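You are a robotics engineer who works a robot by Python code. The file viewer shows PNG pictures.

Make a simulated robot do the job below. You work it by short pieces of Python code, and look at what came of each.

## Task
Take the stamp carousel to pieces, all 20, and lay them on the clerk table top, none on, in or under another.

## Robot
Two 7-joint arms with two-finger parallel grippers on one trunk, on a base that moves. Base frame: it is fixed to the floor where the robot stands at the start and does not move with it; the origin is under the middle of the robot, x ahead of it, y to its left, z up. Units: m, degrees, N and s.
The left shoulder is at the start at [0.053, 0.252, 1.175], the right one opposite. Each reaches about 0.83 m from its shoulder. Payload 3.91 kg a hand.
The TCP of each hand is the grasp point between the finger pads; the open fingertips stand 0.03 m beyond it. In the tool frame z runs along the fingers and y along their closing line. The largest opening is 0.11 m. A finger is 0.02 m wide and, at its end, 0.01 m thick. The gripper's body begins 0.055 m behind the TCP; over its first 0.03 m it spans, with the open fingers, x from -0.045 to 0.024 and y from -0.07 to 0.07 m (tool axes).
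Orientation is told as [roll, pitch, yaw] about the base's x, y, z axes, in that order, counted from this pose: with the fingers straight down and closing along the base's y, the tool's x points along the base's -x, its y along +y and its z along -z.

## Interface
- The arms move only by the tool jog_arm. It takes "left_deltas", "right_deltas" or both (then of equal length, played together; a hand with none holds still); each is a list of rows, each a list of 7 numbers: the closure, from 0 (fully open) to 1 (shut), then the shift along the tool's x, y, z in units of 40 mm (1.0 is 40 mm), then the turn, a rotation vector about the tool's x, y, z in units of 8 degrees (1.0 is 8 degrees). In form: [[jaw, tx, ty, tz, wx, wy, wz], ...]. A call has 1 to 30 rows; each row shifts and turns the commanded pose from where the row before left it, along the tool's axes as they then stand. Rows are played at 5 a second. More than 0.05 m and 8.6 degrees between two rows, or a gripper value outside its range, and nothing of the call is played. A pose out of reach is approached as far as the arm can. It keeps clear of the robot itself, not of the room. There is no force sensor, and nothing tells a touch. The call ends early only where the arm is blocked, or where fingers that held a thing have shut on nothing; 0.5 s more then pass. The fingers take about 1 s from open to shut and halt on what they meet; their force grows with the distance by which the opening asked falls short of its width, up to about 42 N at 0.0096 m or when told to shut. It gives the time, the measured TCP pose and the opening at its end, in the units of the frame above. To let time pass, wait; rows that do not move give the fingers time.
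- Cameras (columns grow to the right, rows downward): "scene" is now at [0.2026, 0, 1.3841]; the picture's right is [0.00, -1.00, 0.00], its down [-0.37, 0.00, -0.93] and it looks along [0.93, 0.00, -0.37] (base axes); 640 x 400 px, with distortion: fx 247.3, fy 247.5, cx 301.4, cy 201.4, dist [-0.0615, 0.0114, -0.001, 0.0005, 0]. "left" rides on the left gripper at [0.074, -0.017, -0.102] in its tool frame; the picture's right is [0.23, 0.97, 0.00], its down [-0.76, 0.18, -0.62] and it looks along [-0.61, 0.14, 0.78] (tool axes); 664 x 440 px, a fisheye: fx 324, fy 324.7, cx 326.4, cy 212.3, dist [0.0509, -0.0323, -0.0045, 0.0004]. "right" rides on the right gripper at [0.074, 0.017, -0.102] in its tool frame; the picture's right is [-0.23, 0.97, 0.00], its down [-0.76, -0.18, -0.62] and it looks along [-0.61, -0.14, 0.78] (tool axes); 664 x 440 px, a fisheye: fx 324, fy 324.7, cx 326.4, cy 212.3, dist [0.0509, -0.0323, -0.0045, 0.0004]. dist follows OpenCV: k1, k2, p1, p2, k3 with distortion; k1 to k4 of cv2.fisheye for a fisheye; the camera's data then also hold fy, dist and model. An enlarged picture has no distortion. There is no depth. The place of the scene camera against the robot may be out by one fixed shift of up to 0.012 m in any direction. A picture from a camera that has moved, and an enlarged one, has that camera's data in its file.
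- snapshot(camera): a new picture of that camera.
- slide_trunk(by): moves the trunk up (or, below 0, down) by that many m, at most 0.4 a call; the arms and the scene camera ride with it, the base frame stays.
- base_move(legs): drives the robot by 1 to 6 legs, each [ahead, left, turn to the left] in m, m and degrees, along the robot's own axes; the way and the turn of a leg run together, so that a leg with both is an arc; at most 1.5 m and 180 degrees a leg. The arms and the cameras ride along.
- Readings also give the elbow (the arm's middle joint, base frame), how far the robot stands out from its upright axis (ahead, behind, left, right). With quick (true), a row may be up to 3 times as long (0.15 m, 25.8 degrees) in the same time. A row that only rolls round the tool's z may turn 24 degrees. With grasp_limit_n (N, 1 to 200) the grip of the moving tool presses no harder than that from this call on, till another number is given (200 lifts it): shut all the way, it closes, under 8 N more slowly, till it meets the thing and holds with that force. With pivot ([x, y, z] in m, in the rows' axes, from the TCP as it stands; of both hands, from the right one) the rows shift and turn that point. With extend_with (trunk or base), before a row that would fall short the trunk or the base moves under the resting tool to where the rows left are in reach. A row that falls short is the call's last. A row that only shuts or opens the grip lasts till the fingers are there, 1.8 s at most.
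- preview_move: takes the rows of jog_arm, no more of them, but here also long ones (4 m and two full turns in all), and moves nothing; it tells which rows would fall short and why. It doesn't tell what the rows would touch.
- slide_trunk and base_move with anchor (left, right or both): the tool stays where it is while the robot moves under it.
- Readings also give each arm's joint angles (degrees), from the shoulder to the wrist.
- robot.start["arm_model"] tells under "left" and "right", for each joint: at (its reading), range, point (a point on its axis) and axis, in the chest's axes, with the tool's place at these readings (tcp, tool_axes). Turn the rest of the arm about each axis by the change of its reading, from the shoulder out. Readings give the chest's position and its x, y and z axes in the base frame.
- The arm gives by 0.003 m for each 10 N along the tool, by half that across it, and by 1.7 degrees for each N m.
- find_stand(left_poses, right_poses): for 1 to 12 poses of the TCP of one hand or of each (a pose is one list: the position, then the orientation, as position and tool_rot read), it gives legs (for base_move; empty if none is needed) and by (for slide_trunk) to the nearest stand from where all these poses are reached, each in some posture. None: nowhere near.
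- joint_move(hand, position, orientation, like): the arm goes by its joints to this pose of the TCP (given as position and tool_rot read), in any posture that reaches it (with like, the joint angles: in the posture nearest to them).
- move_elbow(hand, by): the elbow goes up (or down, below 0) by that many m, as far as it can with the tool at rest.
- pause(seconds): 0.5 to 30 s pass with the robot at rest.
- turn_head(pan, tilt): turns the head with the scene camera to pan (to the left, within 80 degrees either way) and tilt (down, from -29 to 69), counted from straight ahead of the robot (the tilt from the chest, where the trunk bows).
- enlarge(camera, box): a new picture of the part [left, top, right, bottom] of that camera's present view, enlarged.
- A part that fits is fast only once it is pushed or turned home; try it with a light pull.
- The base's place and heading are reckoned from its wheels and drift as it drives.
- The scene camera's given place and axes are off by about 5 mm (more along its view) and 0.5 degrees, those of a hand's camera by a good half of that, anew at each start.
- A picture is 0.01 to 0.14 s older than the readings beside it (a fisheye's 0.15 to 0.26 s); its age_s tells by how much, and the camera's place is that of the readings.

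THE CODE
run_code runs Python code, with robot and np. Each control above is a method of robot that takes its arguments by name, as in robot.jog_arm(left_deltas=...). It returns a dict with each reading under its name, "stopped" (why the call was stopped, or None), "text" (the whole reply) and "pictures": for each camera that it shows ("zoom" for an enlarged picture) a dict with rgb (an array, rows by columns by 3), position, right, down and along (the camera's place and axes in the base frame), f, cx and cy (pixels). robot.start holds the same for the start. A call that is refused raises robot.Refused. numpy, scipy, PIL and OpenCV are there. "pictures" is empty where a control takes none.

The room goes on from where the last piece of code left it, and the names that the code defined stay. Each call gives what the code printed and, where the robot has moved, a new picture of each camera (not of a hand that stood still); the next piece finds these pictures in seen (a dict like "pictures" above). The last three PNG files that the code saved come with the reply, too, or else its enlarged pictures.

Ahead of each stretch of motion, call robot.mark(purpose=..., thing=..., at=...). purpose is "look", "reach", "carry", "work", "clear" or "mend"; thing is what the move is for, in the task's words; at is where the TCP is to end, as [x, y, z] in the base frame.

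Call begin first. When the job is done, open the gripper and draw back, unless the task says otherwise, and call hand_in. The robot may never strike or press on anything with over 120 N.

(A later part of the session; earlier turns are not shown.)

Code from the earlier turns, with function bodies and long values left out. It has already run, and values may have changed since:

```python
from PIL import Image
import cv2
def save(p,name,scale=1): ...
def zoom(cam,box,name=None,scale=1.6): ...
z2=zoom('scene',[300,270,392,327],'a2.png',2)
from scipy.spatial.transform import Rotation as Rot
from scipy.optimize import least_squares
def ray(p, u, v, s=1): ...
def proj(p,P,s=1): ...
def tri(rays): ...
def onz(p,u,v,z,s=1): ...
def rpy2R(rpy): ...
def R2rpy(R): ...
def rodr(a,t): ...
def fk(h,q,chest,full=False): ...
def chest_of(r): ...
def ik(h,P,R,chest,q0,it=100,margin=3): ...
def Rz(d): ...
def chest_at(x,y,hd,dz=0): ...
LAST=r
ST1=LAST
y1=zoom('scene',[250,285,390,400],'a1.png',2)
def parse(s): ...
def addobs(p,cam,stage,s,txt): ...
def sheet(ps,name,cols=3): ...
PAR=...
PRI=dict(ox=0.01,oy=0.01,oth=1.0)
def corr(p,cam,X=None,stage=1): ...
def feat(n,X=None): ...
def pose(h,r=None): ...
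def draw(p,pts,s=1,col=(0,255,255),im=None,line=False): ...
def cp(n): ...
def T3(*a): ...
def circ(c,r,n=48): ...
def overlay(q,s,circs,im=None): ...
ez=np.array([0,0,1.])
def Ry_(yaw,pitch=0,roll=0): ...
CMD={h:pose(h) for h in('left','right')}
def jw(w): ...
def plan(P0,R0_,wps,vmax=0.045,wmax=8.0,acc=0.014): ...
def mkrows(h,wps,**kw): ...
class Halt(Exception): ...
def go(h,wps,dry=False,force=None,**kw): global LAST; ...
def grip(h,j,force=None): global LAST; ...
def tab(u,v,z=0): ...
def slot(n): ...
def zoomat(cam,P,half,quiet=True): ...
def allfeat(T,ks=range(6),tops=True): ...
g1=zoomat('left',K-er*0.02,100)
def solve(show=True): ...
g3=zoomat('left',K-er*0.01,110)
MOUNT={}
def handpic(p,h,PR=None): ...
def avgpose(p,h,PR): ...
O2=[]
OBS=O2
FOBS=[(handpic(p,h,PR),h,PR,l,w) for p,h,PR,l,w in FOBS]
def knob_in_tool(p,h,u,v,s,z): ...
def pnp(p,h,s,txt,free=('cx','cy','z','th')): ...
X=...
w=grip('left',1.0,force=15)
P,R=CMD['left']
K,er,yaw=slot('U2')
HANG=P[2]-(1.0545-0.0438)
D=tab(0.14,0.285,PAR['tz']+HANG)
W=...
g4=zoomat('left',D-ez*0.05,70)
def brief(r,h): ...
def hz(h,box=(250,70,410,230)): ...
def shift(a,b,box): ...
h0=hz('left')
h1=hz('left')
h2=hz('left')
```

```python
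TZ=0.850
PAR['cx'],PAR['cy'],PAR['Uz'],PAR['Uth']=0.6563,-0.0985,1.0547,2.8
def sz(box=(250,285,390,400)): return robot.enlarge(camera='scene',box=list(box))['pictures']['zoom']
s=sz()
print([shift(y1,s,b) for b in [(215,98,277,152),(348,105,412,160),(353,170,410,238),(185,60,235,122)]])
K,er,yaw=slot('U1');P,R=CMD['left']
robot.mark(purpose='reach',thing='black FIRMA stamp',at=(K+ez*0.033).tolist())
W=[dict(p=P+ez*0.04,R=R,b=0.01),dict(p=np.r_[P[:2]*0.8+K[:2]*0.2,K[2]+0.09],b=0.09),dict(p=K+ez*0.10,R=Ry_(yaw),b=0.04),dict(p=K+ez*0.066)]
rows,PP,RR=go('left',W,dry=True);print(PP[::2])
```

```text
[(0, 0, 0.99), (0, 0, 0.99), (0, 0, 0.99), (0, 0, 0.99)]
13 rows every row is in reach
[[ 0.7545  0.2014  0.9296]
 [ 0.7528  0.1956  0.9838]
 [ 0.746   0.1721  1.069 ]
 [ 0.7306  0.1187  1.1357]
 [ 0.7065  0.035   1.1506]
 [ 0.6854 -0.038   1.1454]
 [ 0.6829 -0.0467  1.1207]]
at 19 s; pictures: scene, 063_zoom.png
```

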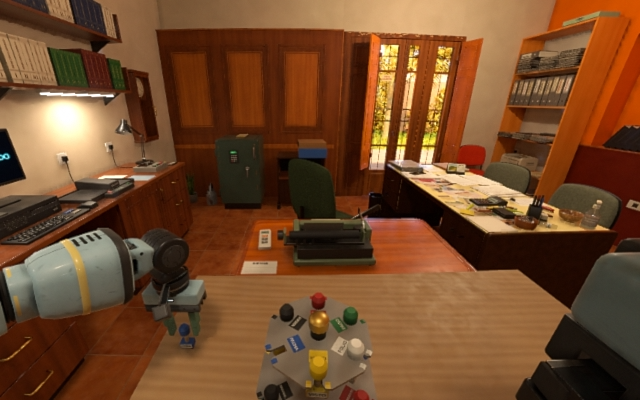

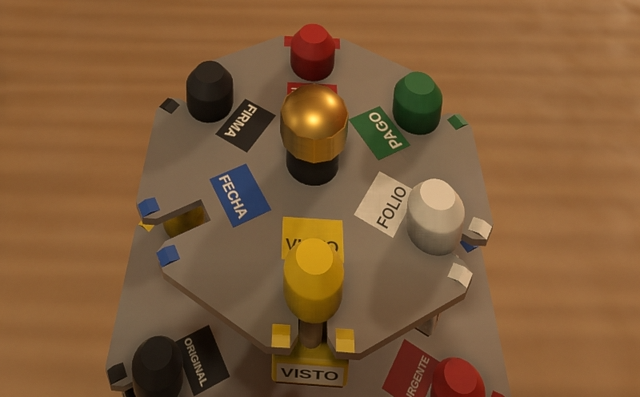

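```python
def sync(h,g=0.5):
    P,R=pose(h);Pc,Rc=CMD[h]
    CMD[h]=(Pc+g*(P-Pc),Rot.from_rotvec(g*Rot.from_matrix(R@Rc.T).as_rotvec()).as_matrix()@Rc)
def look(h,T,name='a1.png',box=(230,40,430,240),s=1.2,extra=[]):
    p=hz(h,box);Image.fromarray(draw(corr(handpic(p,h),h),[feat(n) for n in allfeat(T)]+list(extra),s)).save(name);return p
go('left',W);sync('left')
g=look('left','U')
```

```text
left t 22.3 [ 0.684  -0.0493  1.1218] [0.1, 0.0, 62.8] w 0.0438 err [ 1.1 -2.6  1.1] [ 0.   0.1 -0. ] q [132, 12, -93, 79, 108, -95, 124]
at 22 s; pictures: scene, left, a1.png
```

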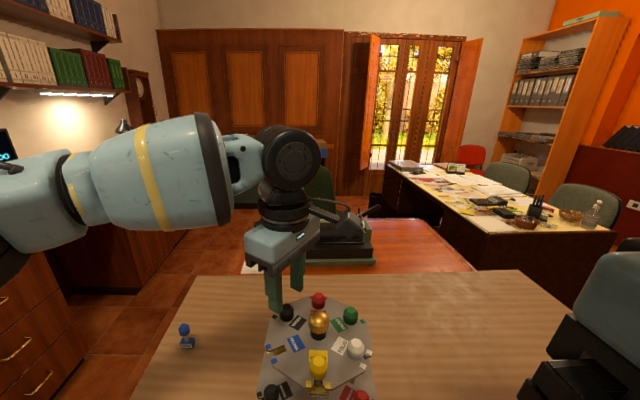

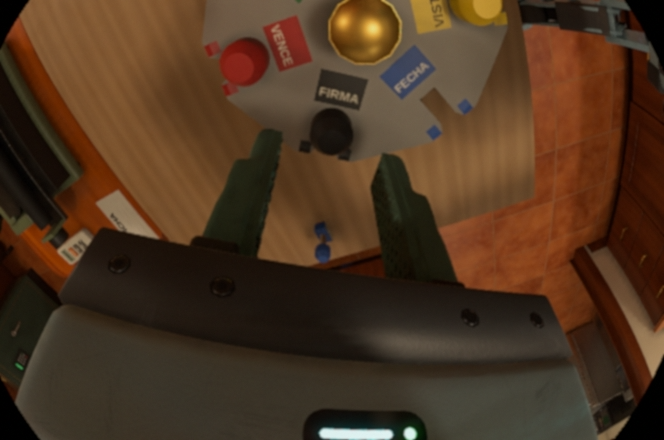

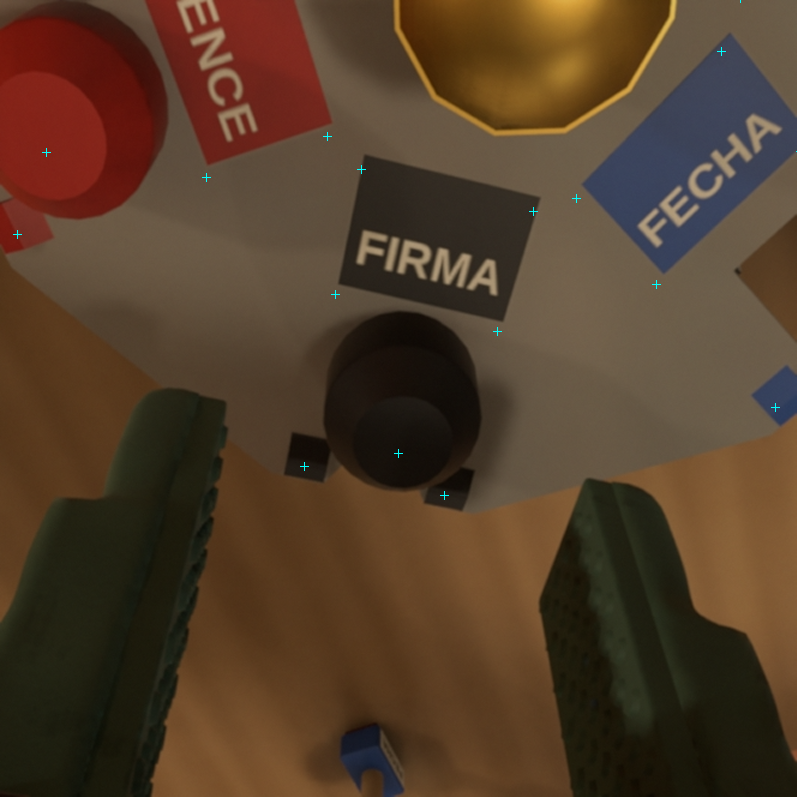

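```python
txt="U1t 403 441;U1i- 364 155;U1i+ 540 197;U1o+ 503 321;U1o- 338 284;U0i+ 332 122;U0o+ 207 165;U2i- 582 184;U2i+ 730 32;U2o- 664 274;U1b- 307 457"
X=pnp(g,'left',1.2,txt);addobs(handpic(g,'left'),'left',1,1.2,txt)
NAME={'U0':'red VENCE stamp','U1':'black FIRMA stamp','U2':'blue FECHA stamp','U3':'yellow VISTO stamp','U4':'white FOLIO stamp','U5':'green PAGO stamp','L0':'green lower stamp','L1':'yellow ARCHIVO stamp','L2':'black ORIGINAL stamp','L3':'white ANULADO stamp','L4':'red URGENTE stamp','L5':'blue RECIBIDO stamp'}
PLACED={'U2':tab(0.14,0.285)}
def pick(h,n,X):
    K=feat(n+'t',X)-ez*X['hk']
    go(h,[dict(p=K+ez*0.054,b=0.005),dict(p=K+ez*0.033,v=0.016)])
    w=grip(h,1.0,force=15)
    if not 0.018<w<0.025: raise Halt('width %f'%w)
def carry(h,n,uv,yaw=7.75,via=[],hang=0.0766,top=None,dry=False,out=0.04):
    P,R=CMD[h];K,er,_=slot(n);D=tab(uv[0],uv[1],TZ+hang)
    zc=top or (P[2]-0.01 if n[0]=='U' else P[2]+0.03)
    W=[dict(p=P+ez*0.006,b=0.003,v=0.008),dict(p=P+ez*0.006+er*out,R=R,b=(0.008,0.03),v=0.018)]+via+[dict(p=np.r_[D[:2],zc],R=Ry_(yaw),b=0.08 if n[0]=='U' else 0.03),dict(p=D+ez*0.012,b=0.003),dict(p=D-ez*0.0005,v=0.008)]
    if dry: return go(h,W,dry=True)
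    robot.mark(purpose='carry',thing=NAME[n],at=D.tolist())
    go(h,W)
    if not 0.018<LAST[h+'_grip_width']<0.025: raise Halt('lost')
    a=hz(h)
    robot.mark(purpose='clear',thing=NAME[n],at=(D+ez*0.04).tolist())
    grip(h,jw(0.044));PLACED[n]=D;sync(h,0.4)
    b=hz(h);print('shift at release',shift(a,b,(270,400,390,530)));return a,b
def reach(h,n,via=None,yaw=None,dry=False):
    K,er,yw=slot(n);P,R=CMD[h];yaw=yw if yaw is None else yaw
    if via is None: via=[dict(p=np.r_[P[:2]*0.8+K[:2]*0.2,K[2]+0.09],b=0.09)]
    W=[dict(p=P+ez*0.04,R=R,b=0.01)]+via+[dict(p=K+ez*0.10,R=Ry_(yaw),b=0.04),dict(p=K+ez*0.066)]
    if dry: return go(h,W,dry=True)
    robot.mark(purpose='reach',thing=NAME[n],at=(K+ez*0.033).tolist())
    go(h,W);sync(h,0.4)
pick('left','U1',X);carry('left','U1',(0.14,0.195))
reach('left','U0');g=look('left','U')
```

```text
{'cx': np.float64(0.6553), 'cy': np.float64(-0.1004), 'Uz': np.float64(1.0558), 'Uth': np.float64(2.9611)} rms 1.02
left t 23.5 [ 0.6819 -0.0477  1.0897] [0.1, 0.0, 62.8] w 0.0438 err [0.1 0.8 0.9] [ 0.  0. -0.] q [129, 13, -95, 82, 106, -91, 125]  
left t 25.6 [ 0.682  -0.0477  1.0896] [0.0, 0.0, 62.8] w 0.0216 err [0.2 0.8 0.8] [-0. -0. -0.] q [129, 13, -95, 82, 106, -91, 125]  
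left t 29.3 [0.7653 0.1109 0.9283] [-0.1, -0.2, 7.6] w 0.0216 err [-1.3 -1.3  2.2] [-0.1 -0.2 -0.2] q [112, 24, -99, 67, 93, -81, 44]  
left t 30.1 [0.7647 0.1114 0.9268] [-0.1, -0.2, 7.6] w 0.0437 err [-1.9 -0.8  0.7] [-0.1 -0.2 -0.2] q [112, 24, -99, 67, 93, -81, 44]  
shift at release (1, 7, 0.97)
left t 33.0 [ 0.715  -0.0942  1.1224] [-0.1, -0.1, 2.9] w 0.0437 err [0.5 1.5 1.7] [-0.1 -0.1  0.1] q [129, 1, -90, 63, 104, -97, 59]
at 33 s; pictures: scene, left, a1.png
```

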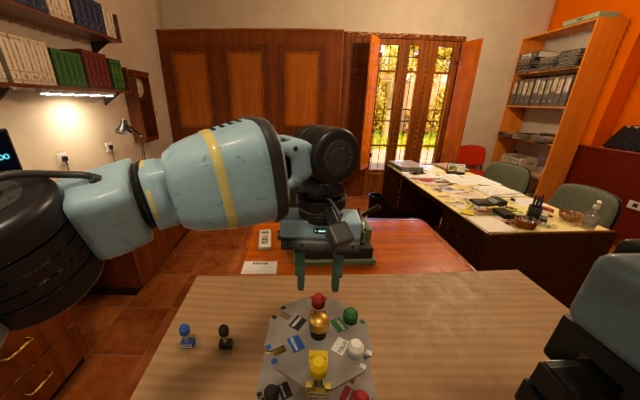

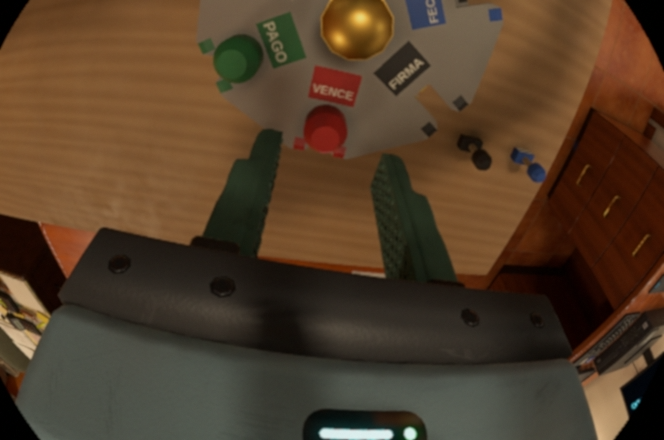

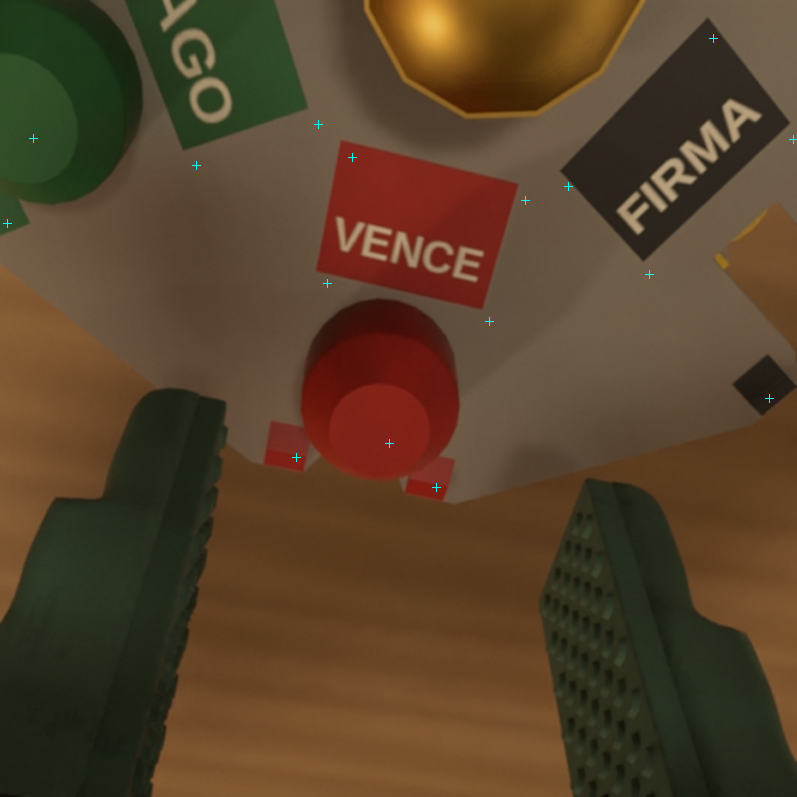

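```python
txt="U0t 380 429;U0i- 341 140;U0i+ 518 184;U0o+ 483 309;U0o- 317 270;U5i+ 308 107;U5o+ 184 151;U1i- 560 171;U1i+ 708 17;U1o- 643 262;U1o+ 791 124;U0b- 287 446;U1b- 765 385"
X=pnp(g,'left',1.2,txt);addobs(handpic(g,'left'),'left',1,1.2,txt)
pick('left','U0',X);carry('left','U0',(0.06,0.285),hang=0.077)
P,R=CMD['left']
go('left',[dict(p=P+ez*0.07)])
PAR['cx'],PAR['cy'],PAR['Uz']=0.6555,-0.0995,1.0555
K,er,yaw=slot('U3')
robot.mark(purpose='reach',thing=NAME['U3'],at=(K+ez*0.033).tolist())
go('right',[dict(p=K+ez*0.11+er*0.01,R=Ry_(yaw),b=0.04,j=jw(0.044)),dict(p=K+ez*0.066)]);sync('right')
g=look('right','U')
```

```text
{'cx': np.float64(0.6545), 'cy': np.float64(-0.1003), 'Uz': np.float64(1.0555), 'Uth': np.float64(2.8335)} rms 1.05
left t 34.2 [ 0.7148 -0.0982  1.0875] [-0.1, -0.1, 2.9] w 0.0437 err [ 2.1 -0.7 -1. ] [-0.1 -0.1  0.1] q [126, 2, -91, 66, 102, -94, 61]  
left t 36.4 [ 0.7148 -0.0981  1.0874] [-0.1, -0.1, 2.9] w 0.0221 err [ 2.1 -0.6 -1.1] [-0.1 -0.1  0.1] q [126, 2, -91, 66, 102, -94, 61]  
left t 39.9 [0.6762 0.1892 0.9265] [0.1, 0.0, 7.6] w 0.0221 err [ 1.  -1.4  0. ] [ 0.1  0.  -0.1] q [113, 45, -100, 94, 89, -80, 50]  
left t 40.7 [0.6761 0.1893 0.9265] [0.1, 0.0, 7.6] w 0.0437 err [ 0.9 -1.3  0. ] [ 0.1  0.  -0.1] q [113, 45, -100, 94, 89, -80, 50]  
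shift at release (2, 0, 0.91)
left t 42.2 [0.6749 0.1885 0.9967] [0.0, 0.0, 7.6] w 0.0437 err [-0.7 -1.6  0.2] [-0.  -0.  -0.1] q [119, 46, -97, 95, 94, -87, 50]  
right t 44.3 [ 0.5967 -0.1035  1.1214] [-0.1, 0.1, 2.9] w 0.0444 err [-0.6 -1.2 -0.1] [-0.1  0.1  0.1] q [129, 18, -85, 101, -73, 97, -91]
at 44 s; pictures: scene, right, left, a1.png
```

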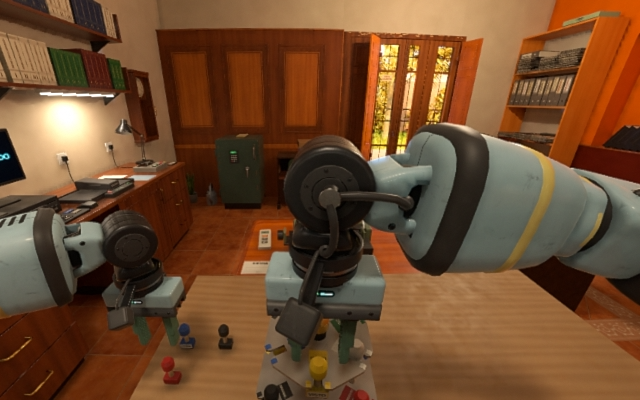

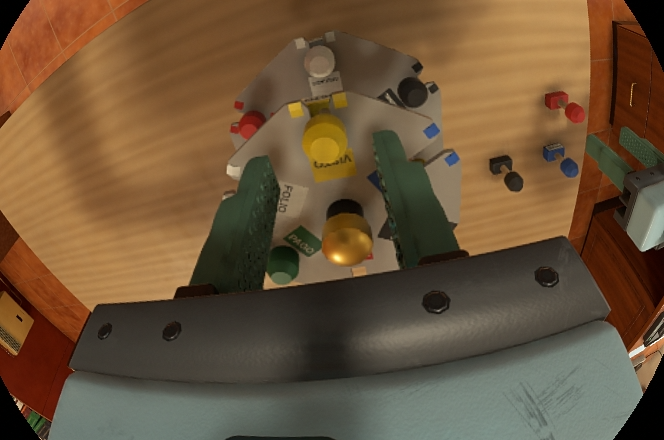

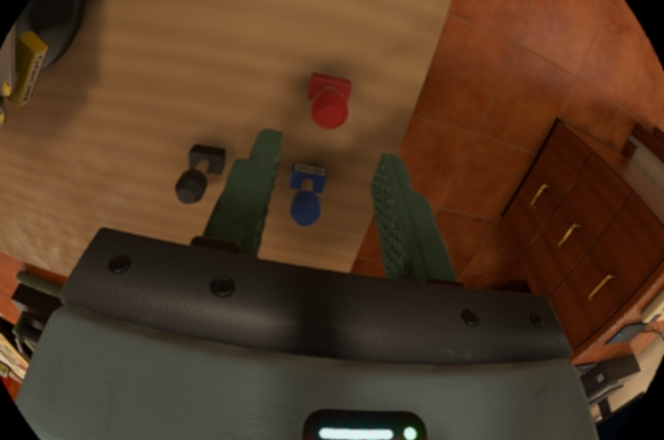

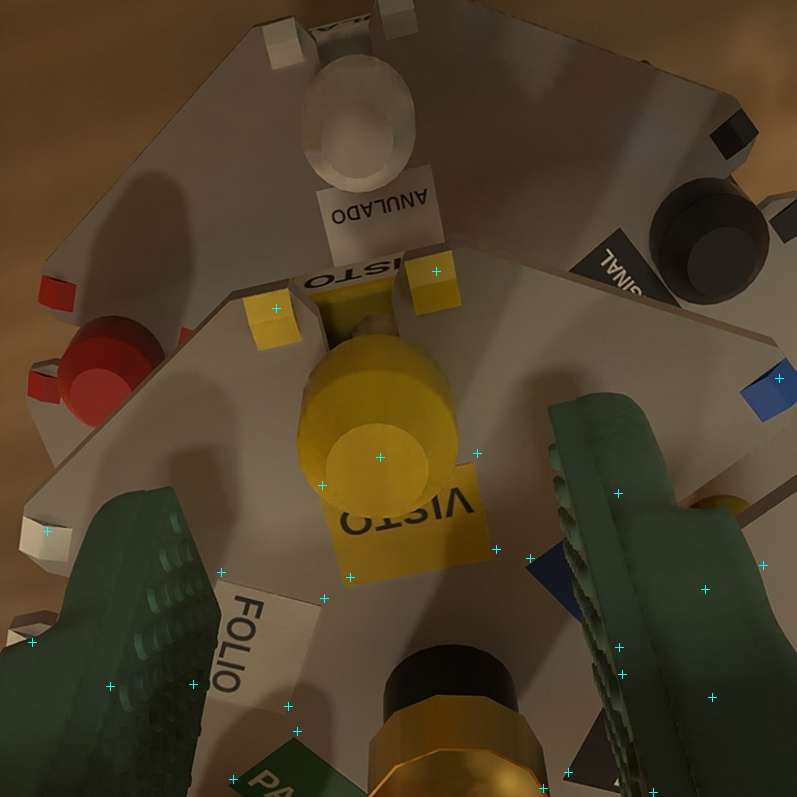

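```python
txt="U3t 377 470;U3b+ 272 319;U3b- 433 282;U2b+ 774 390;U4b- 45 540;U3o- 474 463;U3i- 492 559;U3i+ 346 586;U2i+ 526 567;U4i- 320 606;U4o- 218 580;U4i+ 284 713;U5i- 293 737;U1i+ 563 780"
addobs(handpic(g,'right'),'right',1,1.2,txt+";L3b+ 283 43;L2b+ 734 133;L4b- 57 294;L4b+ 45 387;L3o+ 316 191;L3o- 430 166;L3i- 444 241;L2o+ 620 228;L2t 722 260")
FOBS.append((handpic(g,'right'),'right',CMD['right'],[(1,1,547/1.2,405/1.2),(1,-1,173/1.2,486/1.2),(-1,-1,222/1.2,612/1.2)],LAST['right_grip_width']))
solve()
X=pnp(g,'right',1.2,txt)
```

```text
cx=0.6546(0.0004) cy=-0.0999(0.0003) Uz=1.0588(0.0017) Lz=0.9621(0.0017) Uth=2.3464(0.1029) Lth=2.6335(0.1064) Urk=0.0569(0.0001) Lrk=0.0767(0.0002) hk=0.0202(0.0001) tL=1.0949(0.0032) tD=0.5938(0.0020) tz=0.8489(0.0022) scenep0=-0.0012(0.0009) scener0=-0.3163(0.0862) scenep1=0.0059(0.0017) scener1=0.3999(0.1197) scenep2=0.0226(0.0012) scener2=-0.2427(0.0725) leftp0=0.0001(0.0003) leftr0=-0.0436(0.0630) leftp1=0.0016(0.0010) leftr1=-0.5500(0.0797) leftp2=0.0029(0.0013) leftr2=0.1507(0.0836) rightp0=0.0019(0.0003) rightr0=0.1439(0.0757) rightp1=-0.0003(0.0010) rightr1=-0.1705(0.0825) rightp2=0.0096(0.0014) rightr2=-0.4712(0.0861) fx=0.0095(0.0001) fy=0.0553(0.0002) fz=0.0279(0.0016)
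rms 2.5360081910936287 [(('left', 1, 'L3t'), np.float64(4.2)), (('right', 1, 'U2b+'), np.float64(4.8)), (('right', 1, 'U4b-'), np.float64(-5.1)), (('right', 1, 'U3o-'), np.float64(3.1)), (('right', 1, 'U3i-'), np.float64(3.8)), (('right', 1, 'U3i+'), np.float64(3.3)), (('right', 1, 'U2i+'), np.float64(4.9)), (('right', 1, 'U4i-'), np.float64(-3.0)), (('right', 1, 'U4i-'), np.float64(3.6)), (('right', 1, 'U4o-'), np.float64(-4.0)), (('right', 1, 'U4i+'), np.float64(-3.8)), (('right', 1, 'U4i+'), np.float64(3.9)), (('right', 1, 'U5i-'), np.float64(-3.9)), (('right', 1, 'U5i-'), np.float64(4.7)), (('right', 1, 'U1i+'), np.float64(30.0)), (('right', 1, 'U1i+'), np.float64(-51.3)), (('right', 1, 'L2b+'), np.float64(3.2)), (('right', 1, 'L4b+'), np.float64(-3.6)), (('right', 1, 'L3i-'), np.float64(6.7)), (('right', 1, 'L2t'), np.float64(3.4))]
{'cx': np.float64(0.6557), 'cy': np.float64(-0.1022), 'Uz': np.float64(1.0592), 'Uth': np.float64(0.4851)} rms 19.32
at 44 s; pictures: none, as the robot has not moved
```

```python
OBS.pop();txt=txt.replace('U1i+','U1i-')
addobs(handpic(g,'right'),'right',1,1.2,txt+";L3b+ 283 43;L2b+ 734 133;L4b- 57 294;L4b+ 45 387;L3o+ 316 191;L3o- 430 166;L2o+ 620 228;L2t 722 260")
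solve()
X=pnp(g,'right',1.2,txt)
```

```text
cx=0.6559(0.0004) cy=-0.0999(0.0003) Uz=1.0558(0.0017) Lz=0.9579(0.0017) Uth=2.6205(0.1024) Lth=2.5814(0.1060) Urk=0.0580(0.0001) Lrk=0.0781(0.0002) hk=0.0206(0.0001) tL=1.1001(0.0032) tD=0.5982(0.0020) tz=0.8476(0.0022) scenep0=-0.0007(0.0009) scener0=-0.1431(0.0862) scenep1=0.0059(0.0017) scener1=0.2266(0.1194) scenep2=0.0185(0.0012) scener2=-0.2711(0.0723) leftp0=-0.0002(0.0003) leftr0=-0.2086(0.0628) leftp1=0.0011(0.0010) leftr1=-0.4152(0.0794) leftp2=0.0019(0.0013) leftr2=0.0598(0.0832) rightp0=0.0012(0.0003) rightr0=0.1099(0.0753) rightp1=-0.0003(0.0010) rightr1=-0.0411(0.0824) rightp2=0.0073(0.0014) rightr2=-0.1252(0.0859) fx=0.0096(0.0001) fy=0.0559(0.0002) fz=0.0283(0.0016)
rms 0.5212322806403759 [(('left', 1, 'L3t'), np.float64(4.2))]
{'cx': np.float64(0.6567), 'cy': np.float64(-0.1005), 'Uz': np.float64(1.0563), 'Uth': np.float64(2.5591)} rms 0.55
at 44 s; pictures: none, as the robot has not moved
```

```python
pick('right','U3',X)
a,b=carry('right','U3',(0.14,-0.28),via=[dict(p=tab(-0.11,-0.13,1.093),b=0.07)],hang=0.077)
reach('right','U4');g=look('right','U')
```

```text
right t 45.5 [ 0.5999 -0.1028  1.0876] [-0.1, 0.1, 2.9] w 0.0444 err [ 1.2  0.3 -1.7] [-0.1  0.   0.1] q [126, 18, -87, 103, -76, 94, -91]  
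right t 47.7 [ 0.6    -0.1027  1.0876] [-0.1, 0.1, 2.9] w 0.0216 err [ 1.3  0.4 -1.7] [-0.1  0.   0.1] q [126, 18, -87, 103, -76, 94, -91]  
right t 51.9 [ 0.8318 -0.3577  0.926 ] [-0.1, 0.2, 7.6] w 0.0216 err [ 1.1  0.8 -0.5] [-0.1  0.2 -0.1] q [108, 35, -91, 63, -92, 85, -153]  
right t 52.7 [ 0.8319 -0.3576  0.9251] [-0.1, 0.2, 7.6] w 0.044 err [ 1.2  0.9 -1.4] [-0.1  0.2 -0.1] q [108, 35, -91, 63, -92, 84, -153]  
shift at release (-1, 6, 0.88)
right t 55.9 [ 0.6278 -0.1499  1.1218] [-0.1, 0.3, 62.6] w 0.044 err [-1.4  1.5  0. ] [-0.3  0.  -0. ] q [126, 24, -83, 101, -75, 100, -158]
at 56 s; pictures: scene, right, a1.png
```

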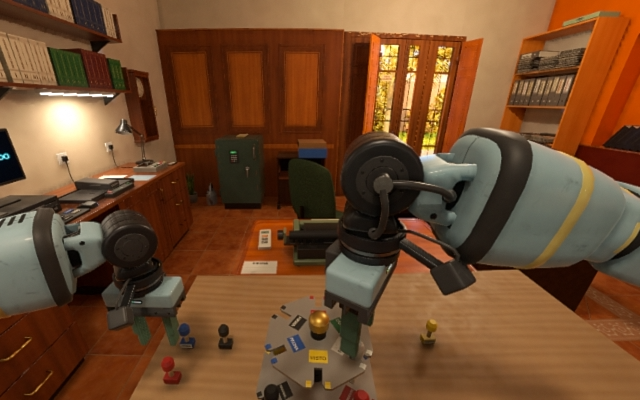

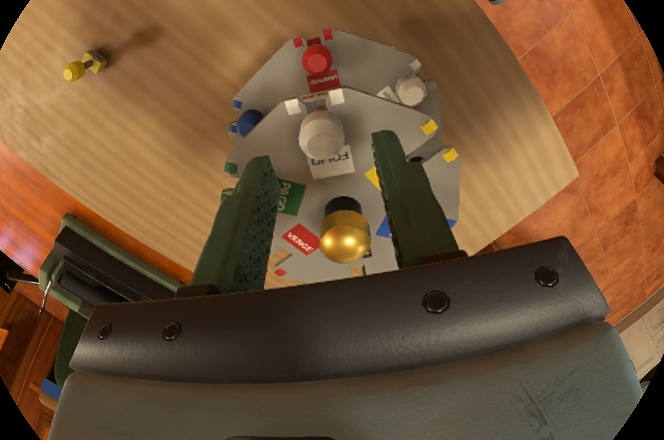

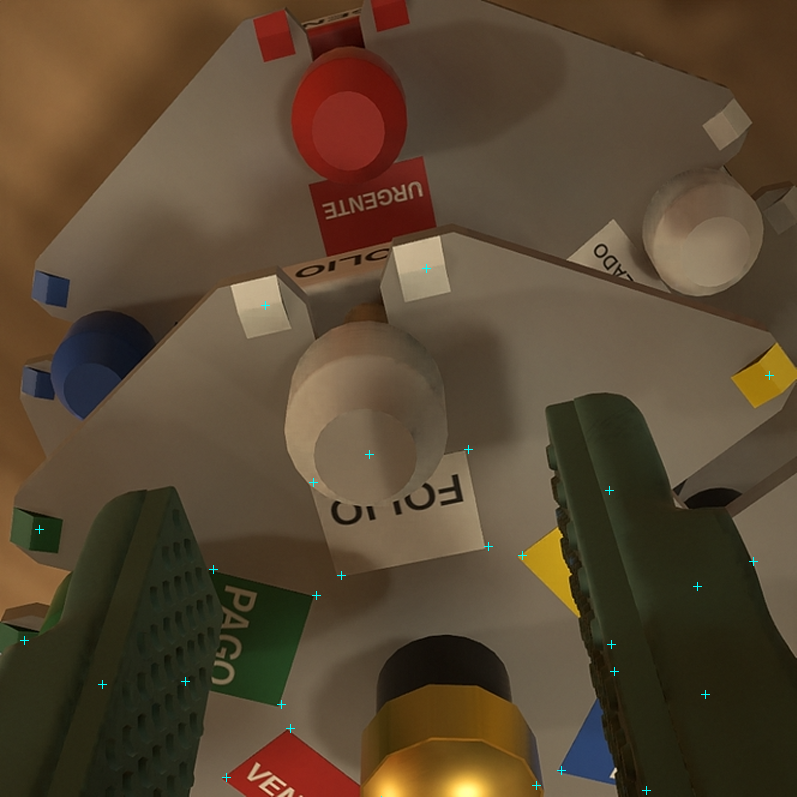

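```python
txt="U4t 365 455;U4b+ 261 306;U4b- 422 269;U3b+ 765 376;U5b- 36 530;U4o- 465 450;U4i- 485 547;U4i+ 338 576;U3i+ 519 555;U5i- 313 596;U5i+ 278 705;U0i- 287 729;U2i- 558 771"
X=pnp(g,'right',1.2,txt);addobs(handpic(g,'right'),'right',1,1.2,txt+";L4t 348 131;L4b+ 274 36;L5b- 51 289;L3b+ 727 124;L4o+ 309 184;L4o- 423 157;L3o+ 613 219")
pick('right','U4',X)
a,b=carry('right','U4',(0.14,-0.195),via=[dict(p=tab(-0.03,-0.16,1.093),b=0.05)],hang=0.077)
reach('right','U5');g=look('right','U')
```

```text
{'cx': np.float64(0.6563), 'cy': np.float64(-0.1002), 'Uz': np.float64(1.0559), 'Uth': np.float64(2.6474)} rms 0.4
right t 57.1 [ 0.6298 -0.1514  1.0886] [0.0, 0.3, 62.6] w 0.044 err [ 0.1  0.3 -0.3] [-0.1  0.1 -0. ] q [123, 25, -84, 103, -78, 98, -157]  
right t 59.4 [ 0.6297 -0.1513  1.089 ] [0.2, -0.1, 62.5] w 0.0218 err [0.  0.4 0.1] [ 0.3  0.1 -0.1] q [123, 26, -84, 103, -78, 98, -157]  
right t 63.1 [ 0.8196 -0.2754  0.9263] [0.3, -0.1, 7.9] w 0.0218 err [ 0.4 -1.2 -0.2] [ 0.3 -0.1  0.2] q [109, 28, -93, 65, -91, 84, -144]  
right t 64.3 [ 0.8184 -0.2723  0.9272] [0.3, -0.2, 8.0] w 0.0438 err [-0.8  1.9  0.7] [ 0.3 -0.2  0.3] q [109, 28, -93, 65, -91, 84, -144]  
shift at release (-10, 9, 0.85)
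right t 67.3 [ 0.6877 -0.1484  1.1206] [-0.1, 0.0, -57.4] w 0.0438 err [ 0.6  0.3 -1.2] [-0.1  0.1 -0. ] q [128, 22, -88, 87, -76, 98, -49]
at 67 s; pictures: scene, right, a1.png
```

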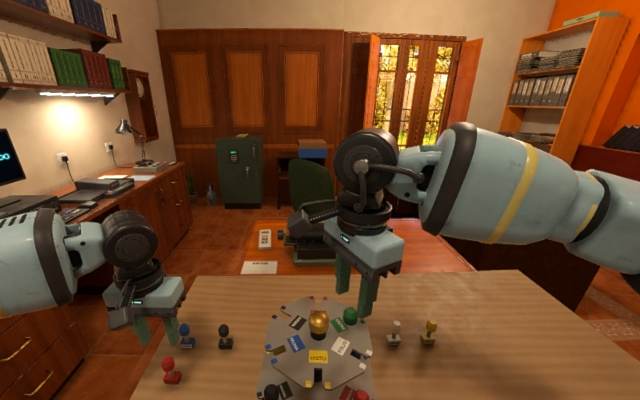

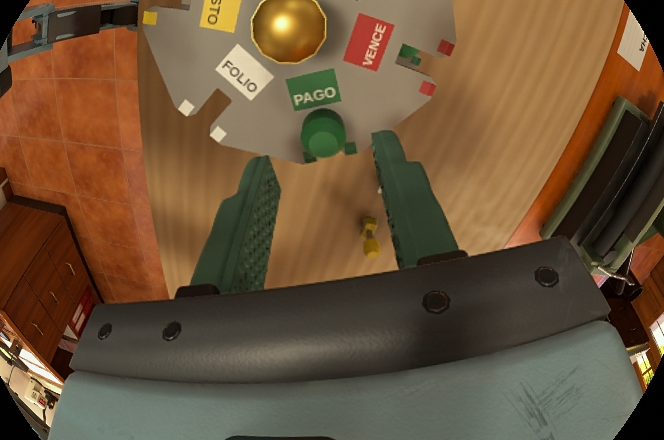

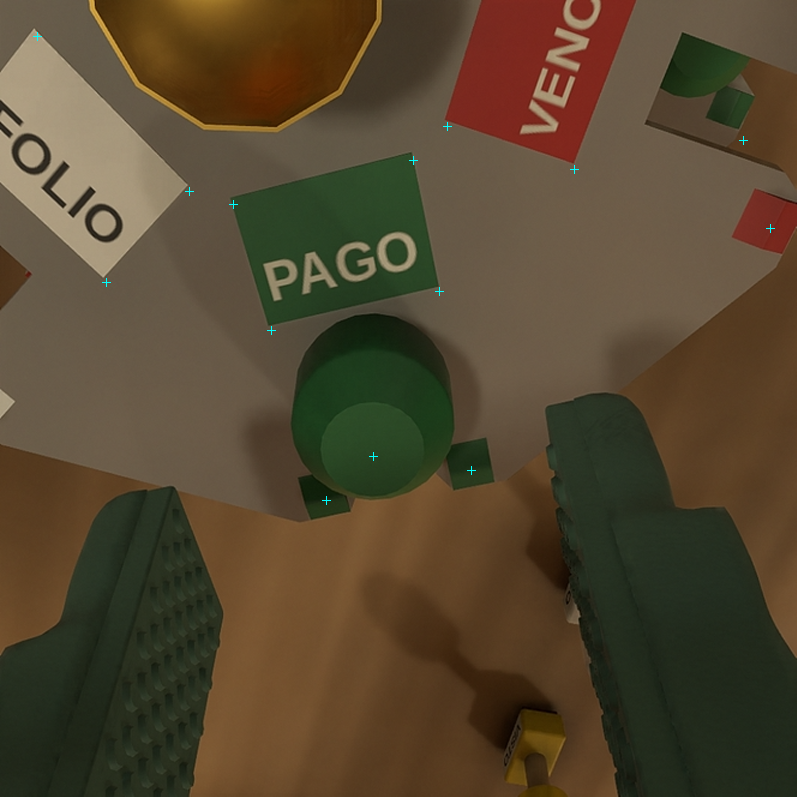

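```python
txt="U5t 372 448;U5i- 231 198;U5i+ 412 152;U5o+ 439 286;U5o- 269 326;U4i+ 187 185;U4i- 34 28;U4o+ 104 278;U0i- 446 120;U0o- 574 164;U5b+ 470 464;U0b- 769 222"
X=pnp(g,'right',1.2,txt);addobs(handpic(g,'right'),'right',1,1.2,txt)
gf1=handpic(hz('right',(240,0,340,80)),'right')
pick('right','U5',X)
a,b=carry('right','U5',(0.06,-0.28),hang=0.0775)
robot.mark(purpose='look',thing='stamp carousel',at=CMD['right'][0].tolist())
r=robot.turn_head(pan=-5,tilt=48);print(r['head pan, tilt'],[l for l in r['text'].split('\n') if l.split(':')[0] not in robot.start]);LAST=r
cc=np.array([PAR['cx'],PAR['cy'],0])
v1=zoomat('right',cc+ez*0.9,70);v2=zoomat('left',cc+ez*0.9,70)
sheet([v1,v2],'a1.png',2)
```

```text
{'cx': np.float64(0.6554), 'cy': np.float64(-0.0993), 'Uz': np.float64(1.0556), 'Uth': np.float64(2.6411)} rms 1.04
right t 68.4 [ 0.6859 -0.1483  1.089 ] [-0.2, 0.1, -57.4] w 0.0438 err [-0.8 -0.2  0.4] [-0.   0.2 -0. ] q [126, 22, -90, 90, -78, 95, -48]  
right t 70.6 [ 0.6859 -0.1483  1.089 ] [-0.2, 0.1, -57.4] w 0.0216 err [-0.8 -0.2  0.4] [-0.   0.2 -0. ] q [126, 22, -90, 90, -78, 95, -48]  
right t 74.6 [ 0.7528 -0.3691  0.9274] [-0.1, -0.1, 7.7] w 0.0216 err [1.4 0.2 0.4] [-0.1 -0.1 -0.1] q [108, 49, -93, 89, -93, 83, -141]  
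right t 75.2 [ 0.7528 -0.3691  0.9274] [-0.1, -0.2, 7.7] w 0.0438 err [1.4 0.2 0.4] [-0.1 -0.2 -0.1] q [108, 49, -93, 89, -93, 83, -141]  
shift at release (4, -2, 0.93)
[-5.1, 48.1] []
at 77 s; pictures: scene, right, a1.png
```

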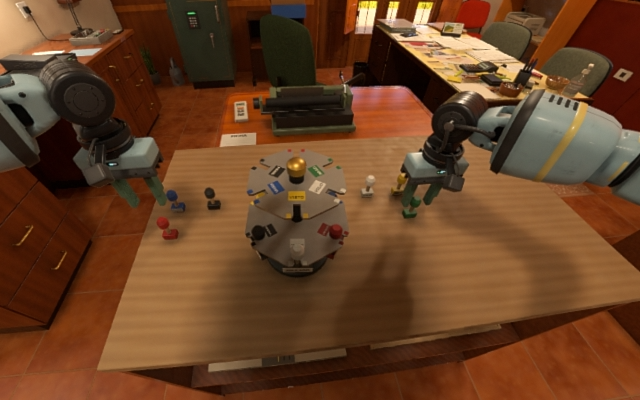

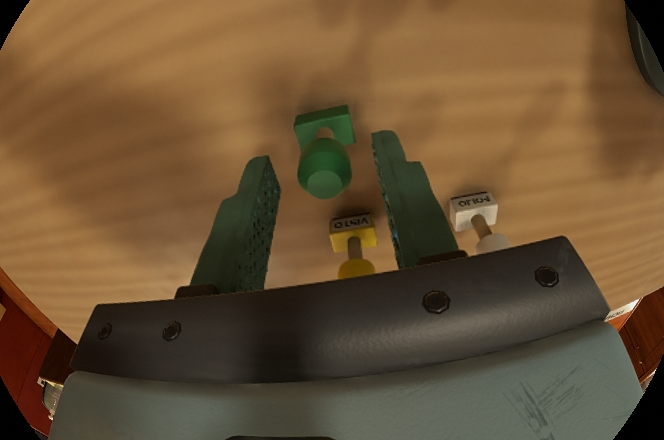

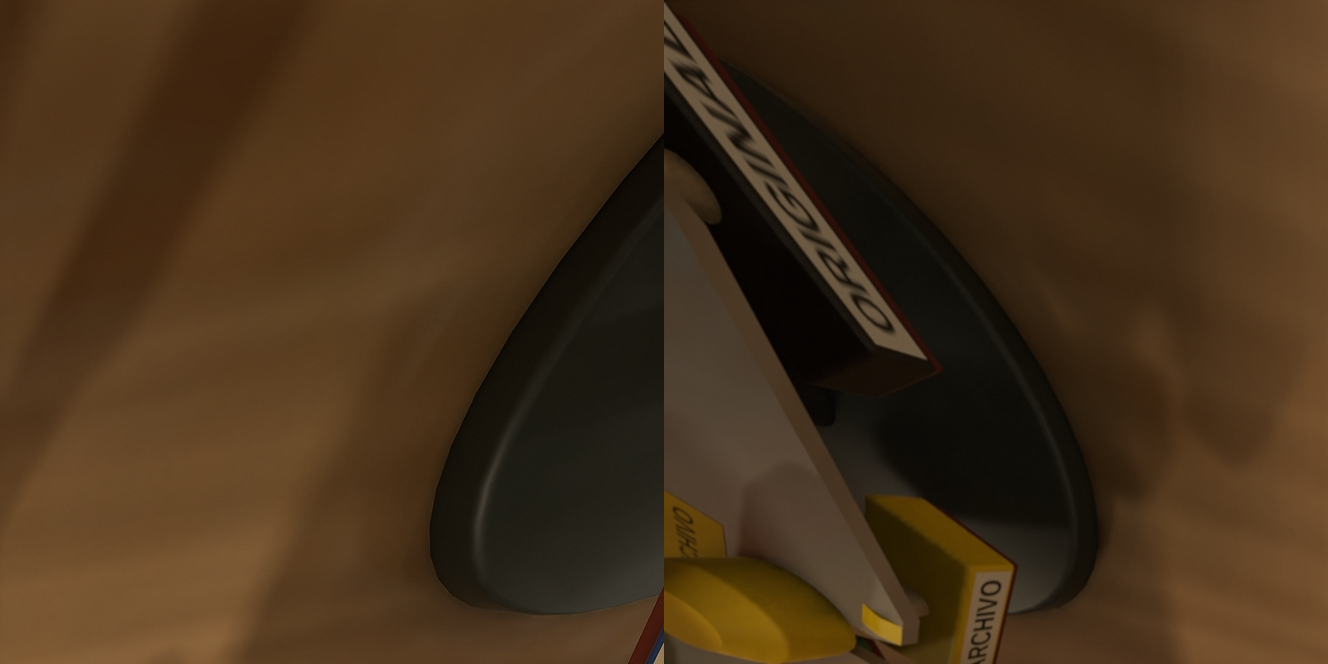

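```python
def gam(p,g=0.55):
    q=dict(p);q['rgb']=(255*(p['rgb']/255.)**g).astype(np.uint8);return q
SB=(235,140,360,285)
s0=sz(SB)
s1=sz((268,150,326,186));s2=sz((268,194,326,230))
Image.fromarray(draw(corr(s0,'scene'),[feat(n) for n in allfeat('U',tops=False)+allfeat('L',[2,3,4])],2)).save('a1.png')
sheet([gam(s1),gam(s2)],'a2.png',2)
sheet([gf1,gam(z2)],'a3.png',2)
```

```text
at 77 s; pictures: a1.png, a2.png, a3.png
```

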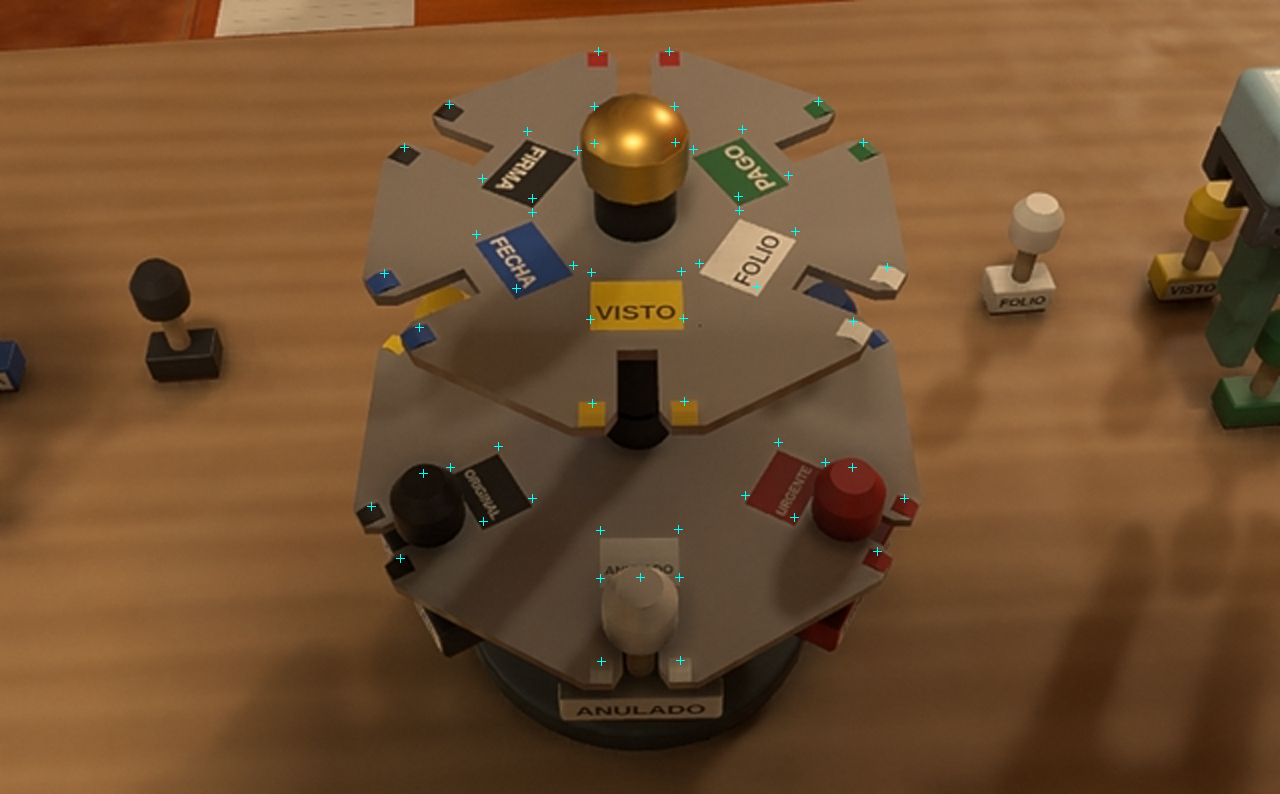

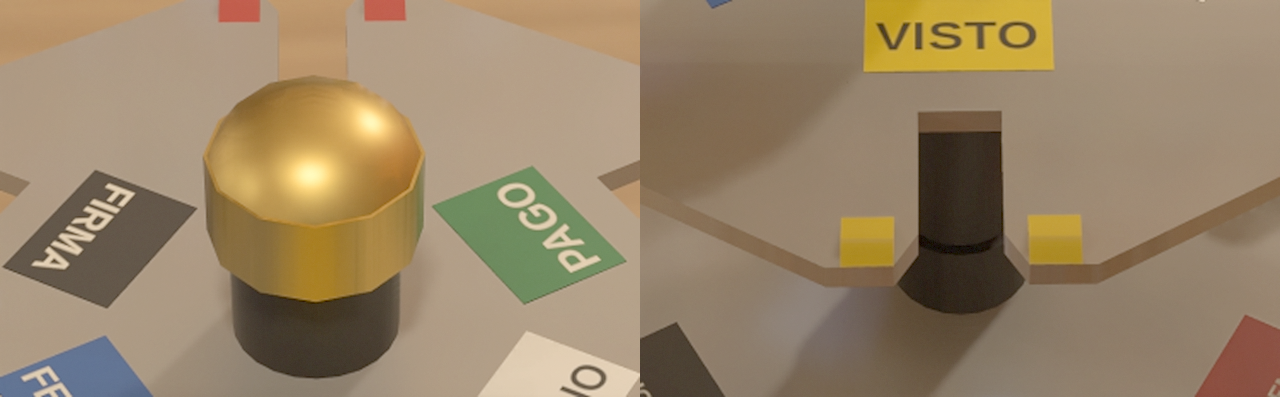

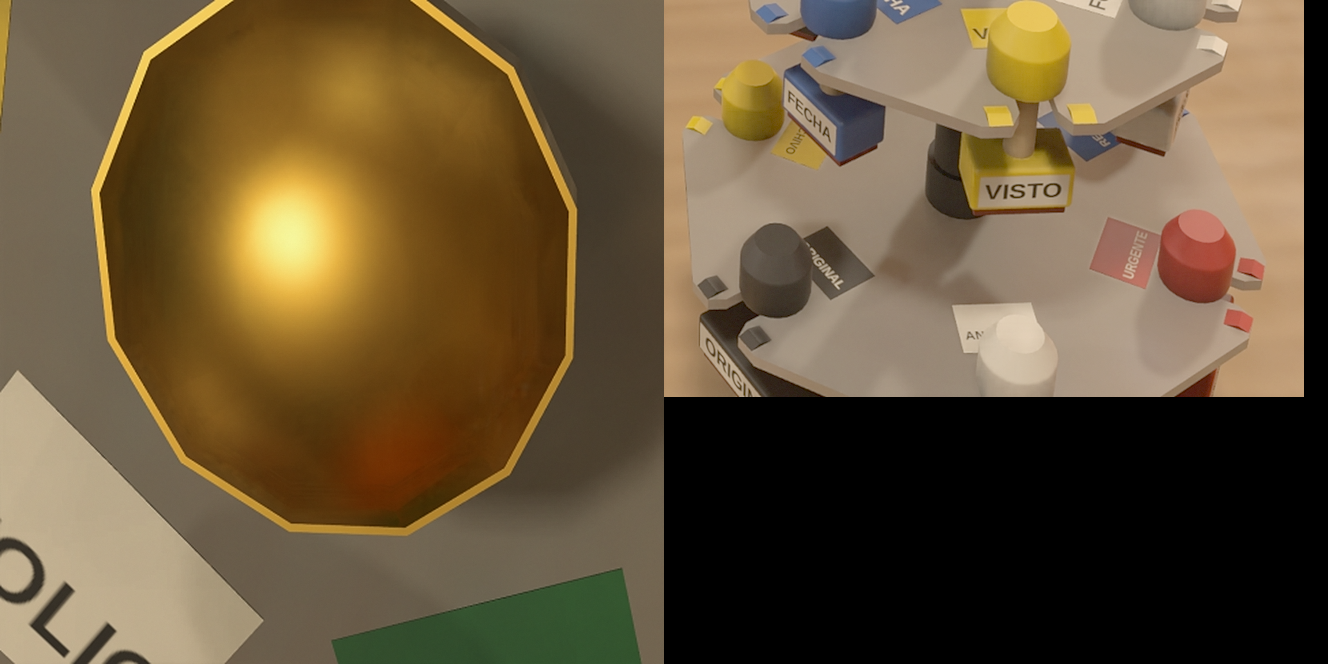

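```python
q=corr(gf1,'right')
pts=np.array([onz(q,u,v,1.0556+0.031) for u,v in [(144,52),(92,190),(108,341),(182,462),(288,531),(408,536),(510,474),(573,359),(577,209),(514,67)]])
def fitcirc(pts):
    A=np.c_[2*pts[:,:2],np.ones(len(pts))];s=np.linalg.lstsq(A,(pts[:,:2]**2).sum(1),rcond=None)[0];return s[:2],np.sqrt(s[2]+s[:2]@s[:2])
c,rr=fitcirc(pts);print(c,rr,np.degrees(np.arctan2(pts[:,1]-c[1],pts[:,0]-c[0]))%30)
P,R=CMD['right'];G=cc+ez*(PAR['Uz']+0.0485)
robot.mark(purpose='reach',thing='brass finial of the stamp carousel',at=G.tolist())
W=[dict(p=P+ez*0.04,R=R,b=0.01),dict(p=np.r_[P[:2]*0.75+G[:2]*0.25,G[2]+0.05],b=0.09,j=jw(0.05)),dict(p=G+ez*0.06,b=0.04),dict(p=G+ez*0.03,R=Ry_(-132.4))]
go('right',W);sync('right',0.4)
g=look('right','U')
```

```text
[ 0.6557 -0.0993] 0.014969576797311418 [2.7406 2.6347 2.8295 2.6832 2.2159 2.7558 2.7406 2.4105 2.726  2.6276]
right t 81.3 [ 0.6553 -0.1     1.1351] [0.0, -0.3, -132.3] w 0.0496 err [-0.6 -0.1  0.8] [-0.2  0.2  0.1] q [135, 15, -94, 87, -69, 94, 31]
at 81 s; pictures: scene, right, a1.png
```

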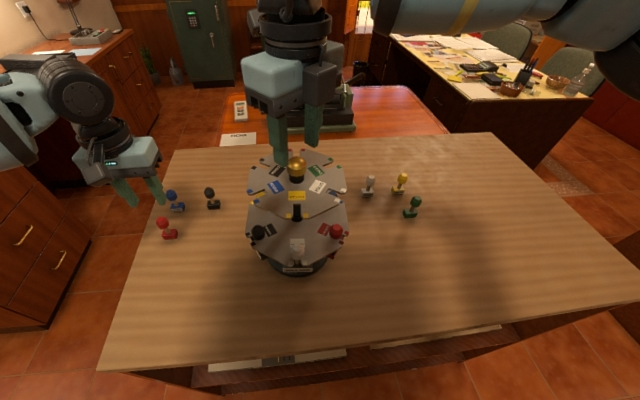

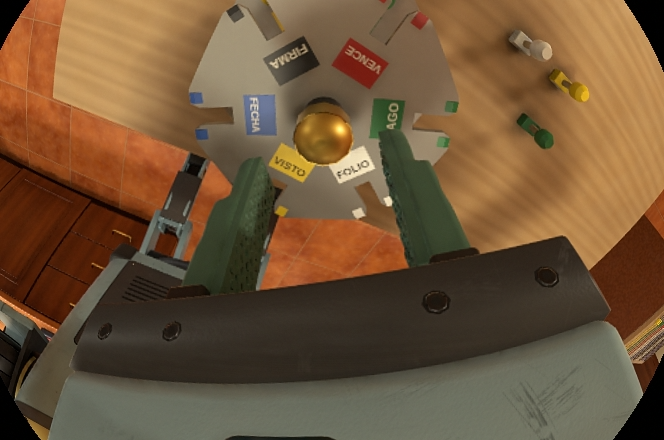

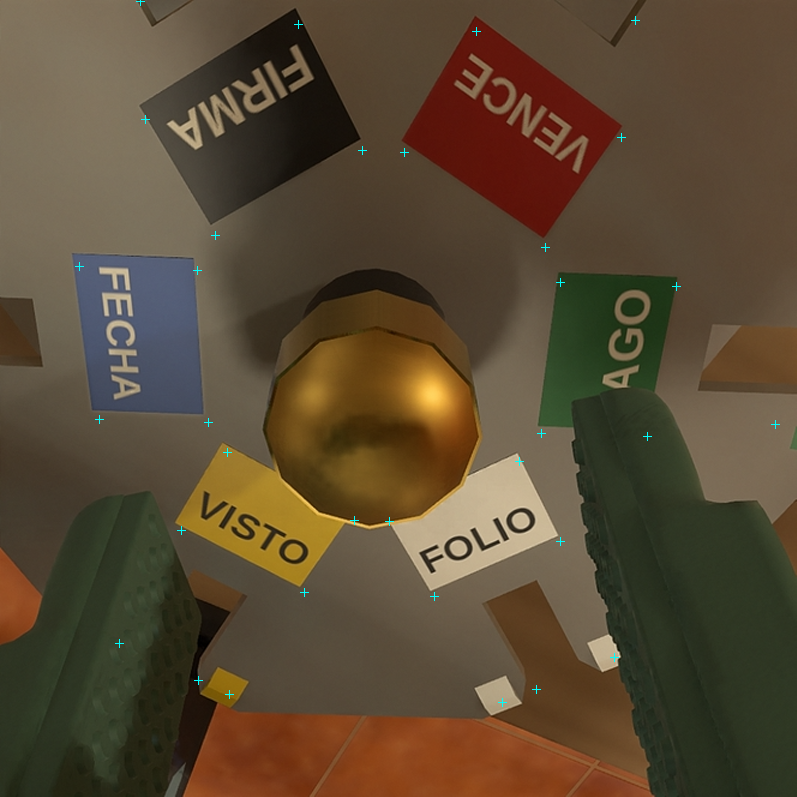

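```python
txt="U1o- 296 8;U1i- 361 139;U1i+ 211 225;U1o+ 139 105;U0o+ 475 16;U0i+ 402 141;U0i- 544 238;U0o- 622 125;U5i+ 558 273;U5o+ 677 277;U5i- 538 425;U2o- 72 253;U2i- 193 258;U2i+ 203 414;U2o+ 92 410;U3i- 222 443;U3o- 175 522;U3o+ 300 587;U4i+ 517 453;U4o+ 558 535;U4o- 430 591;U4b- 498 696;U3b+ 224 687"
addobs(handpic(g,'right'),'right',1,1.2,txt);solve()
X=pnp(g,'right',1.2,txt)
G=np.array([X['cx'],X['cy'],X['Uz']+0.048])
go('right',[dict(p=G+ez*0.02,b=0.004),dict(p=G,v=0.015)])
w=grip('right',1.0,force=15)
h0=hz('right',(230,60,430,260));s0=sz(SB);P0=pose('right')[0]
sheet([h0,s0],'a1.png',2)
```

```text
cx=0.6562(0.0002) cy=-0.0997(0.0002) Uz=1.0553(0.0016) Lz=0.9575(0.0017) Uth=2.6166(0.0926) Lth=2.6108(0.0979) Urk=0.0580(0.0001) Lrk=0.0780(0.0002) hk=0.0206(0.0001) tL=1.0996(0.0032) tD=0.5980(0.0020) tz=0.8473(0.0021) scenep0=-0.0008(0.0009) scener0=-0.1212(0.0852) scenep1=0.0064(0.0017) scener1=0.2146(0.1143) scenep2=0.0191(0.0011) scener2=-0.2785(0.0708) leftp0=-0.0002(0.0002) leftr0=-0.2180(0.0619) leftp1=0.0011(0.0010) leftr1=-0.4170(0.0760) leftp2=0.0025(0.0013) leftr2=0.0391(0.0777) rightp0=0.0012(0.0002) rightr0=0.1186(0.0640) rightp1=-0.0002(0.0010) rightr1=0.0063(0.0738) rightp2=0.0081(0.0013) rightr2=-0.1535(0.0774) fx=0.0096(0.0001) fy=0.0557(0.0002) fz=0.0281(0.0016)
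rms 0.5197866010612922 [(('left', 1, 'L3t'), np.float64(4.2))]
{'cx': np.float64(0.6567), 'cy': np.float64(-0.0989), 'Uz': np.float64(1.0559), 'Uth': np.float64(2.3822)} rms 0.7
right t 82.4 [ 0.6562 -0.0995  1.1036] [0.0, -0.4, -132.2] w 0.0496 err [-0.5 -0.6 -0.3] [-0.2  0.2  0.2] q [132, 16, -95, 89, -71, 91, 32]  
right t 84.6 [ 0.6559 -0.0993  1.1036] [-0.1, -0.2, -132.5] w 0.0286 err [-0.8 -0.4 -0.3] [ 0.   0.1 -0.1] q [132, 16, -95, 89, -71, 91, 32]
at 85 s; pictures: scene, right, a1.png
```

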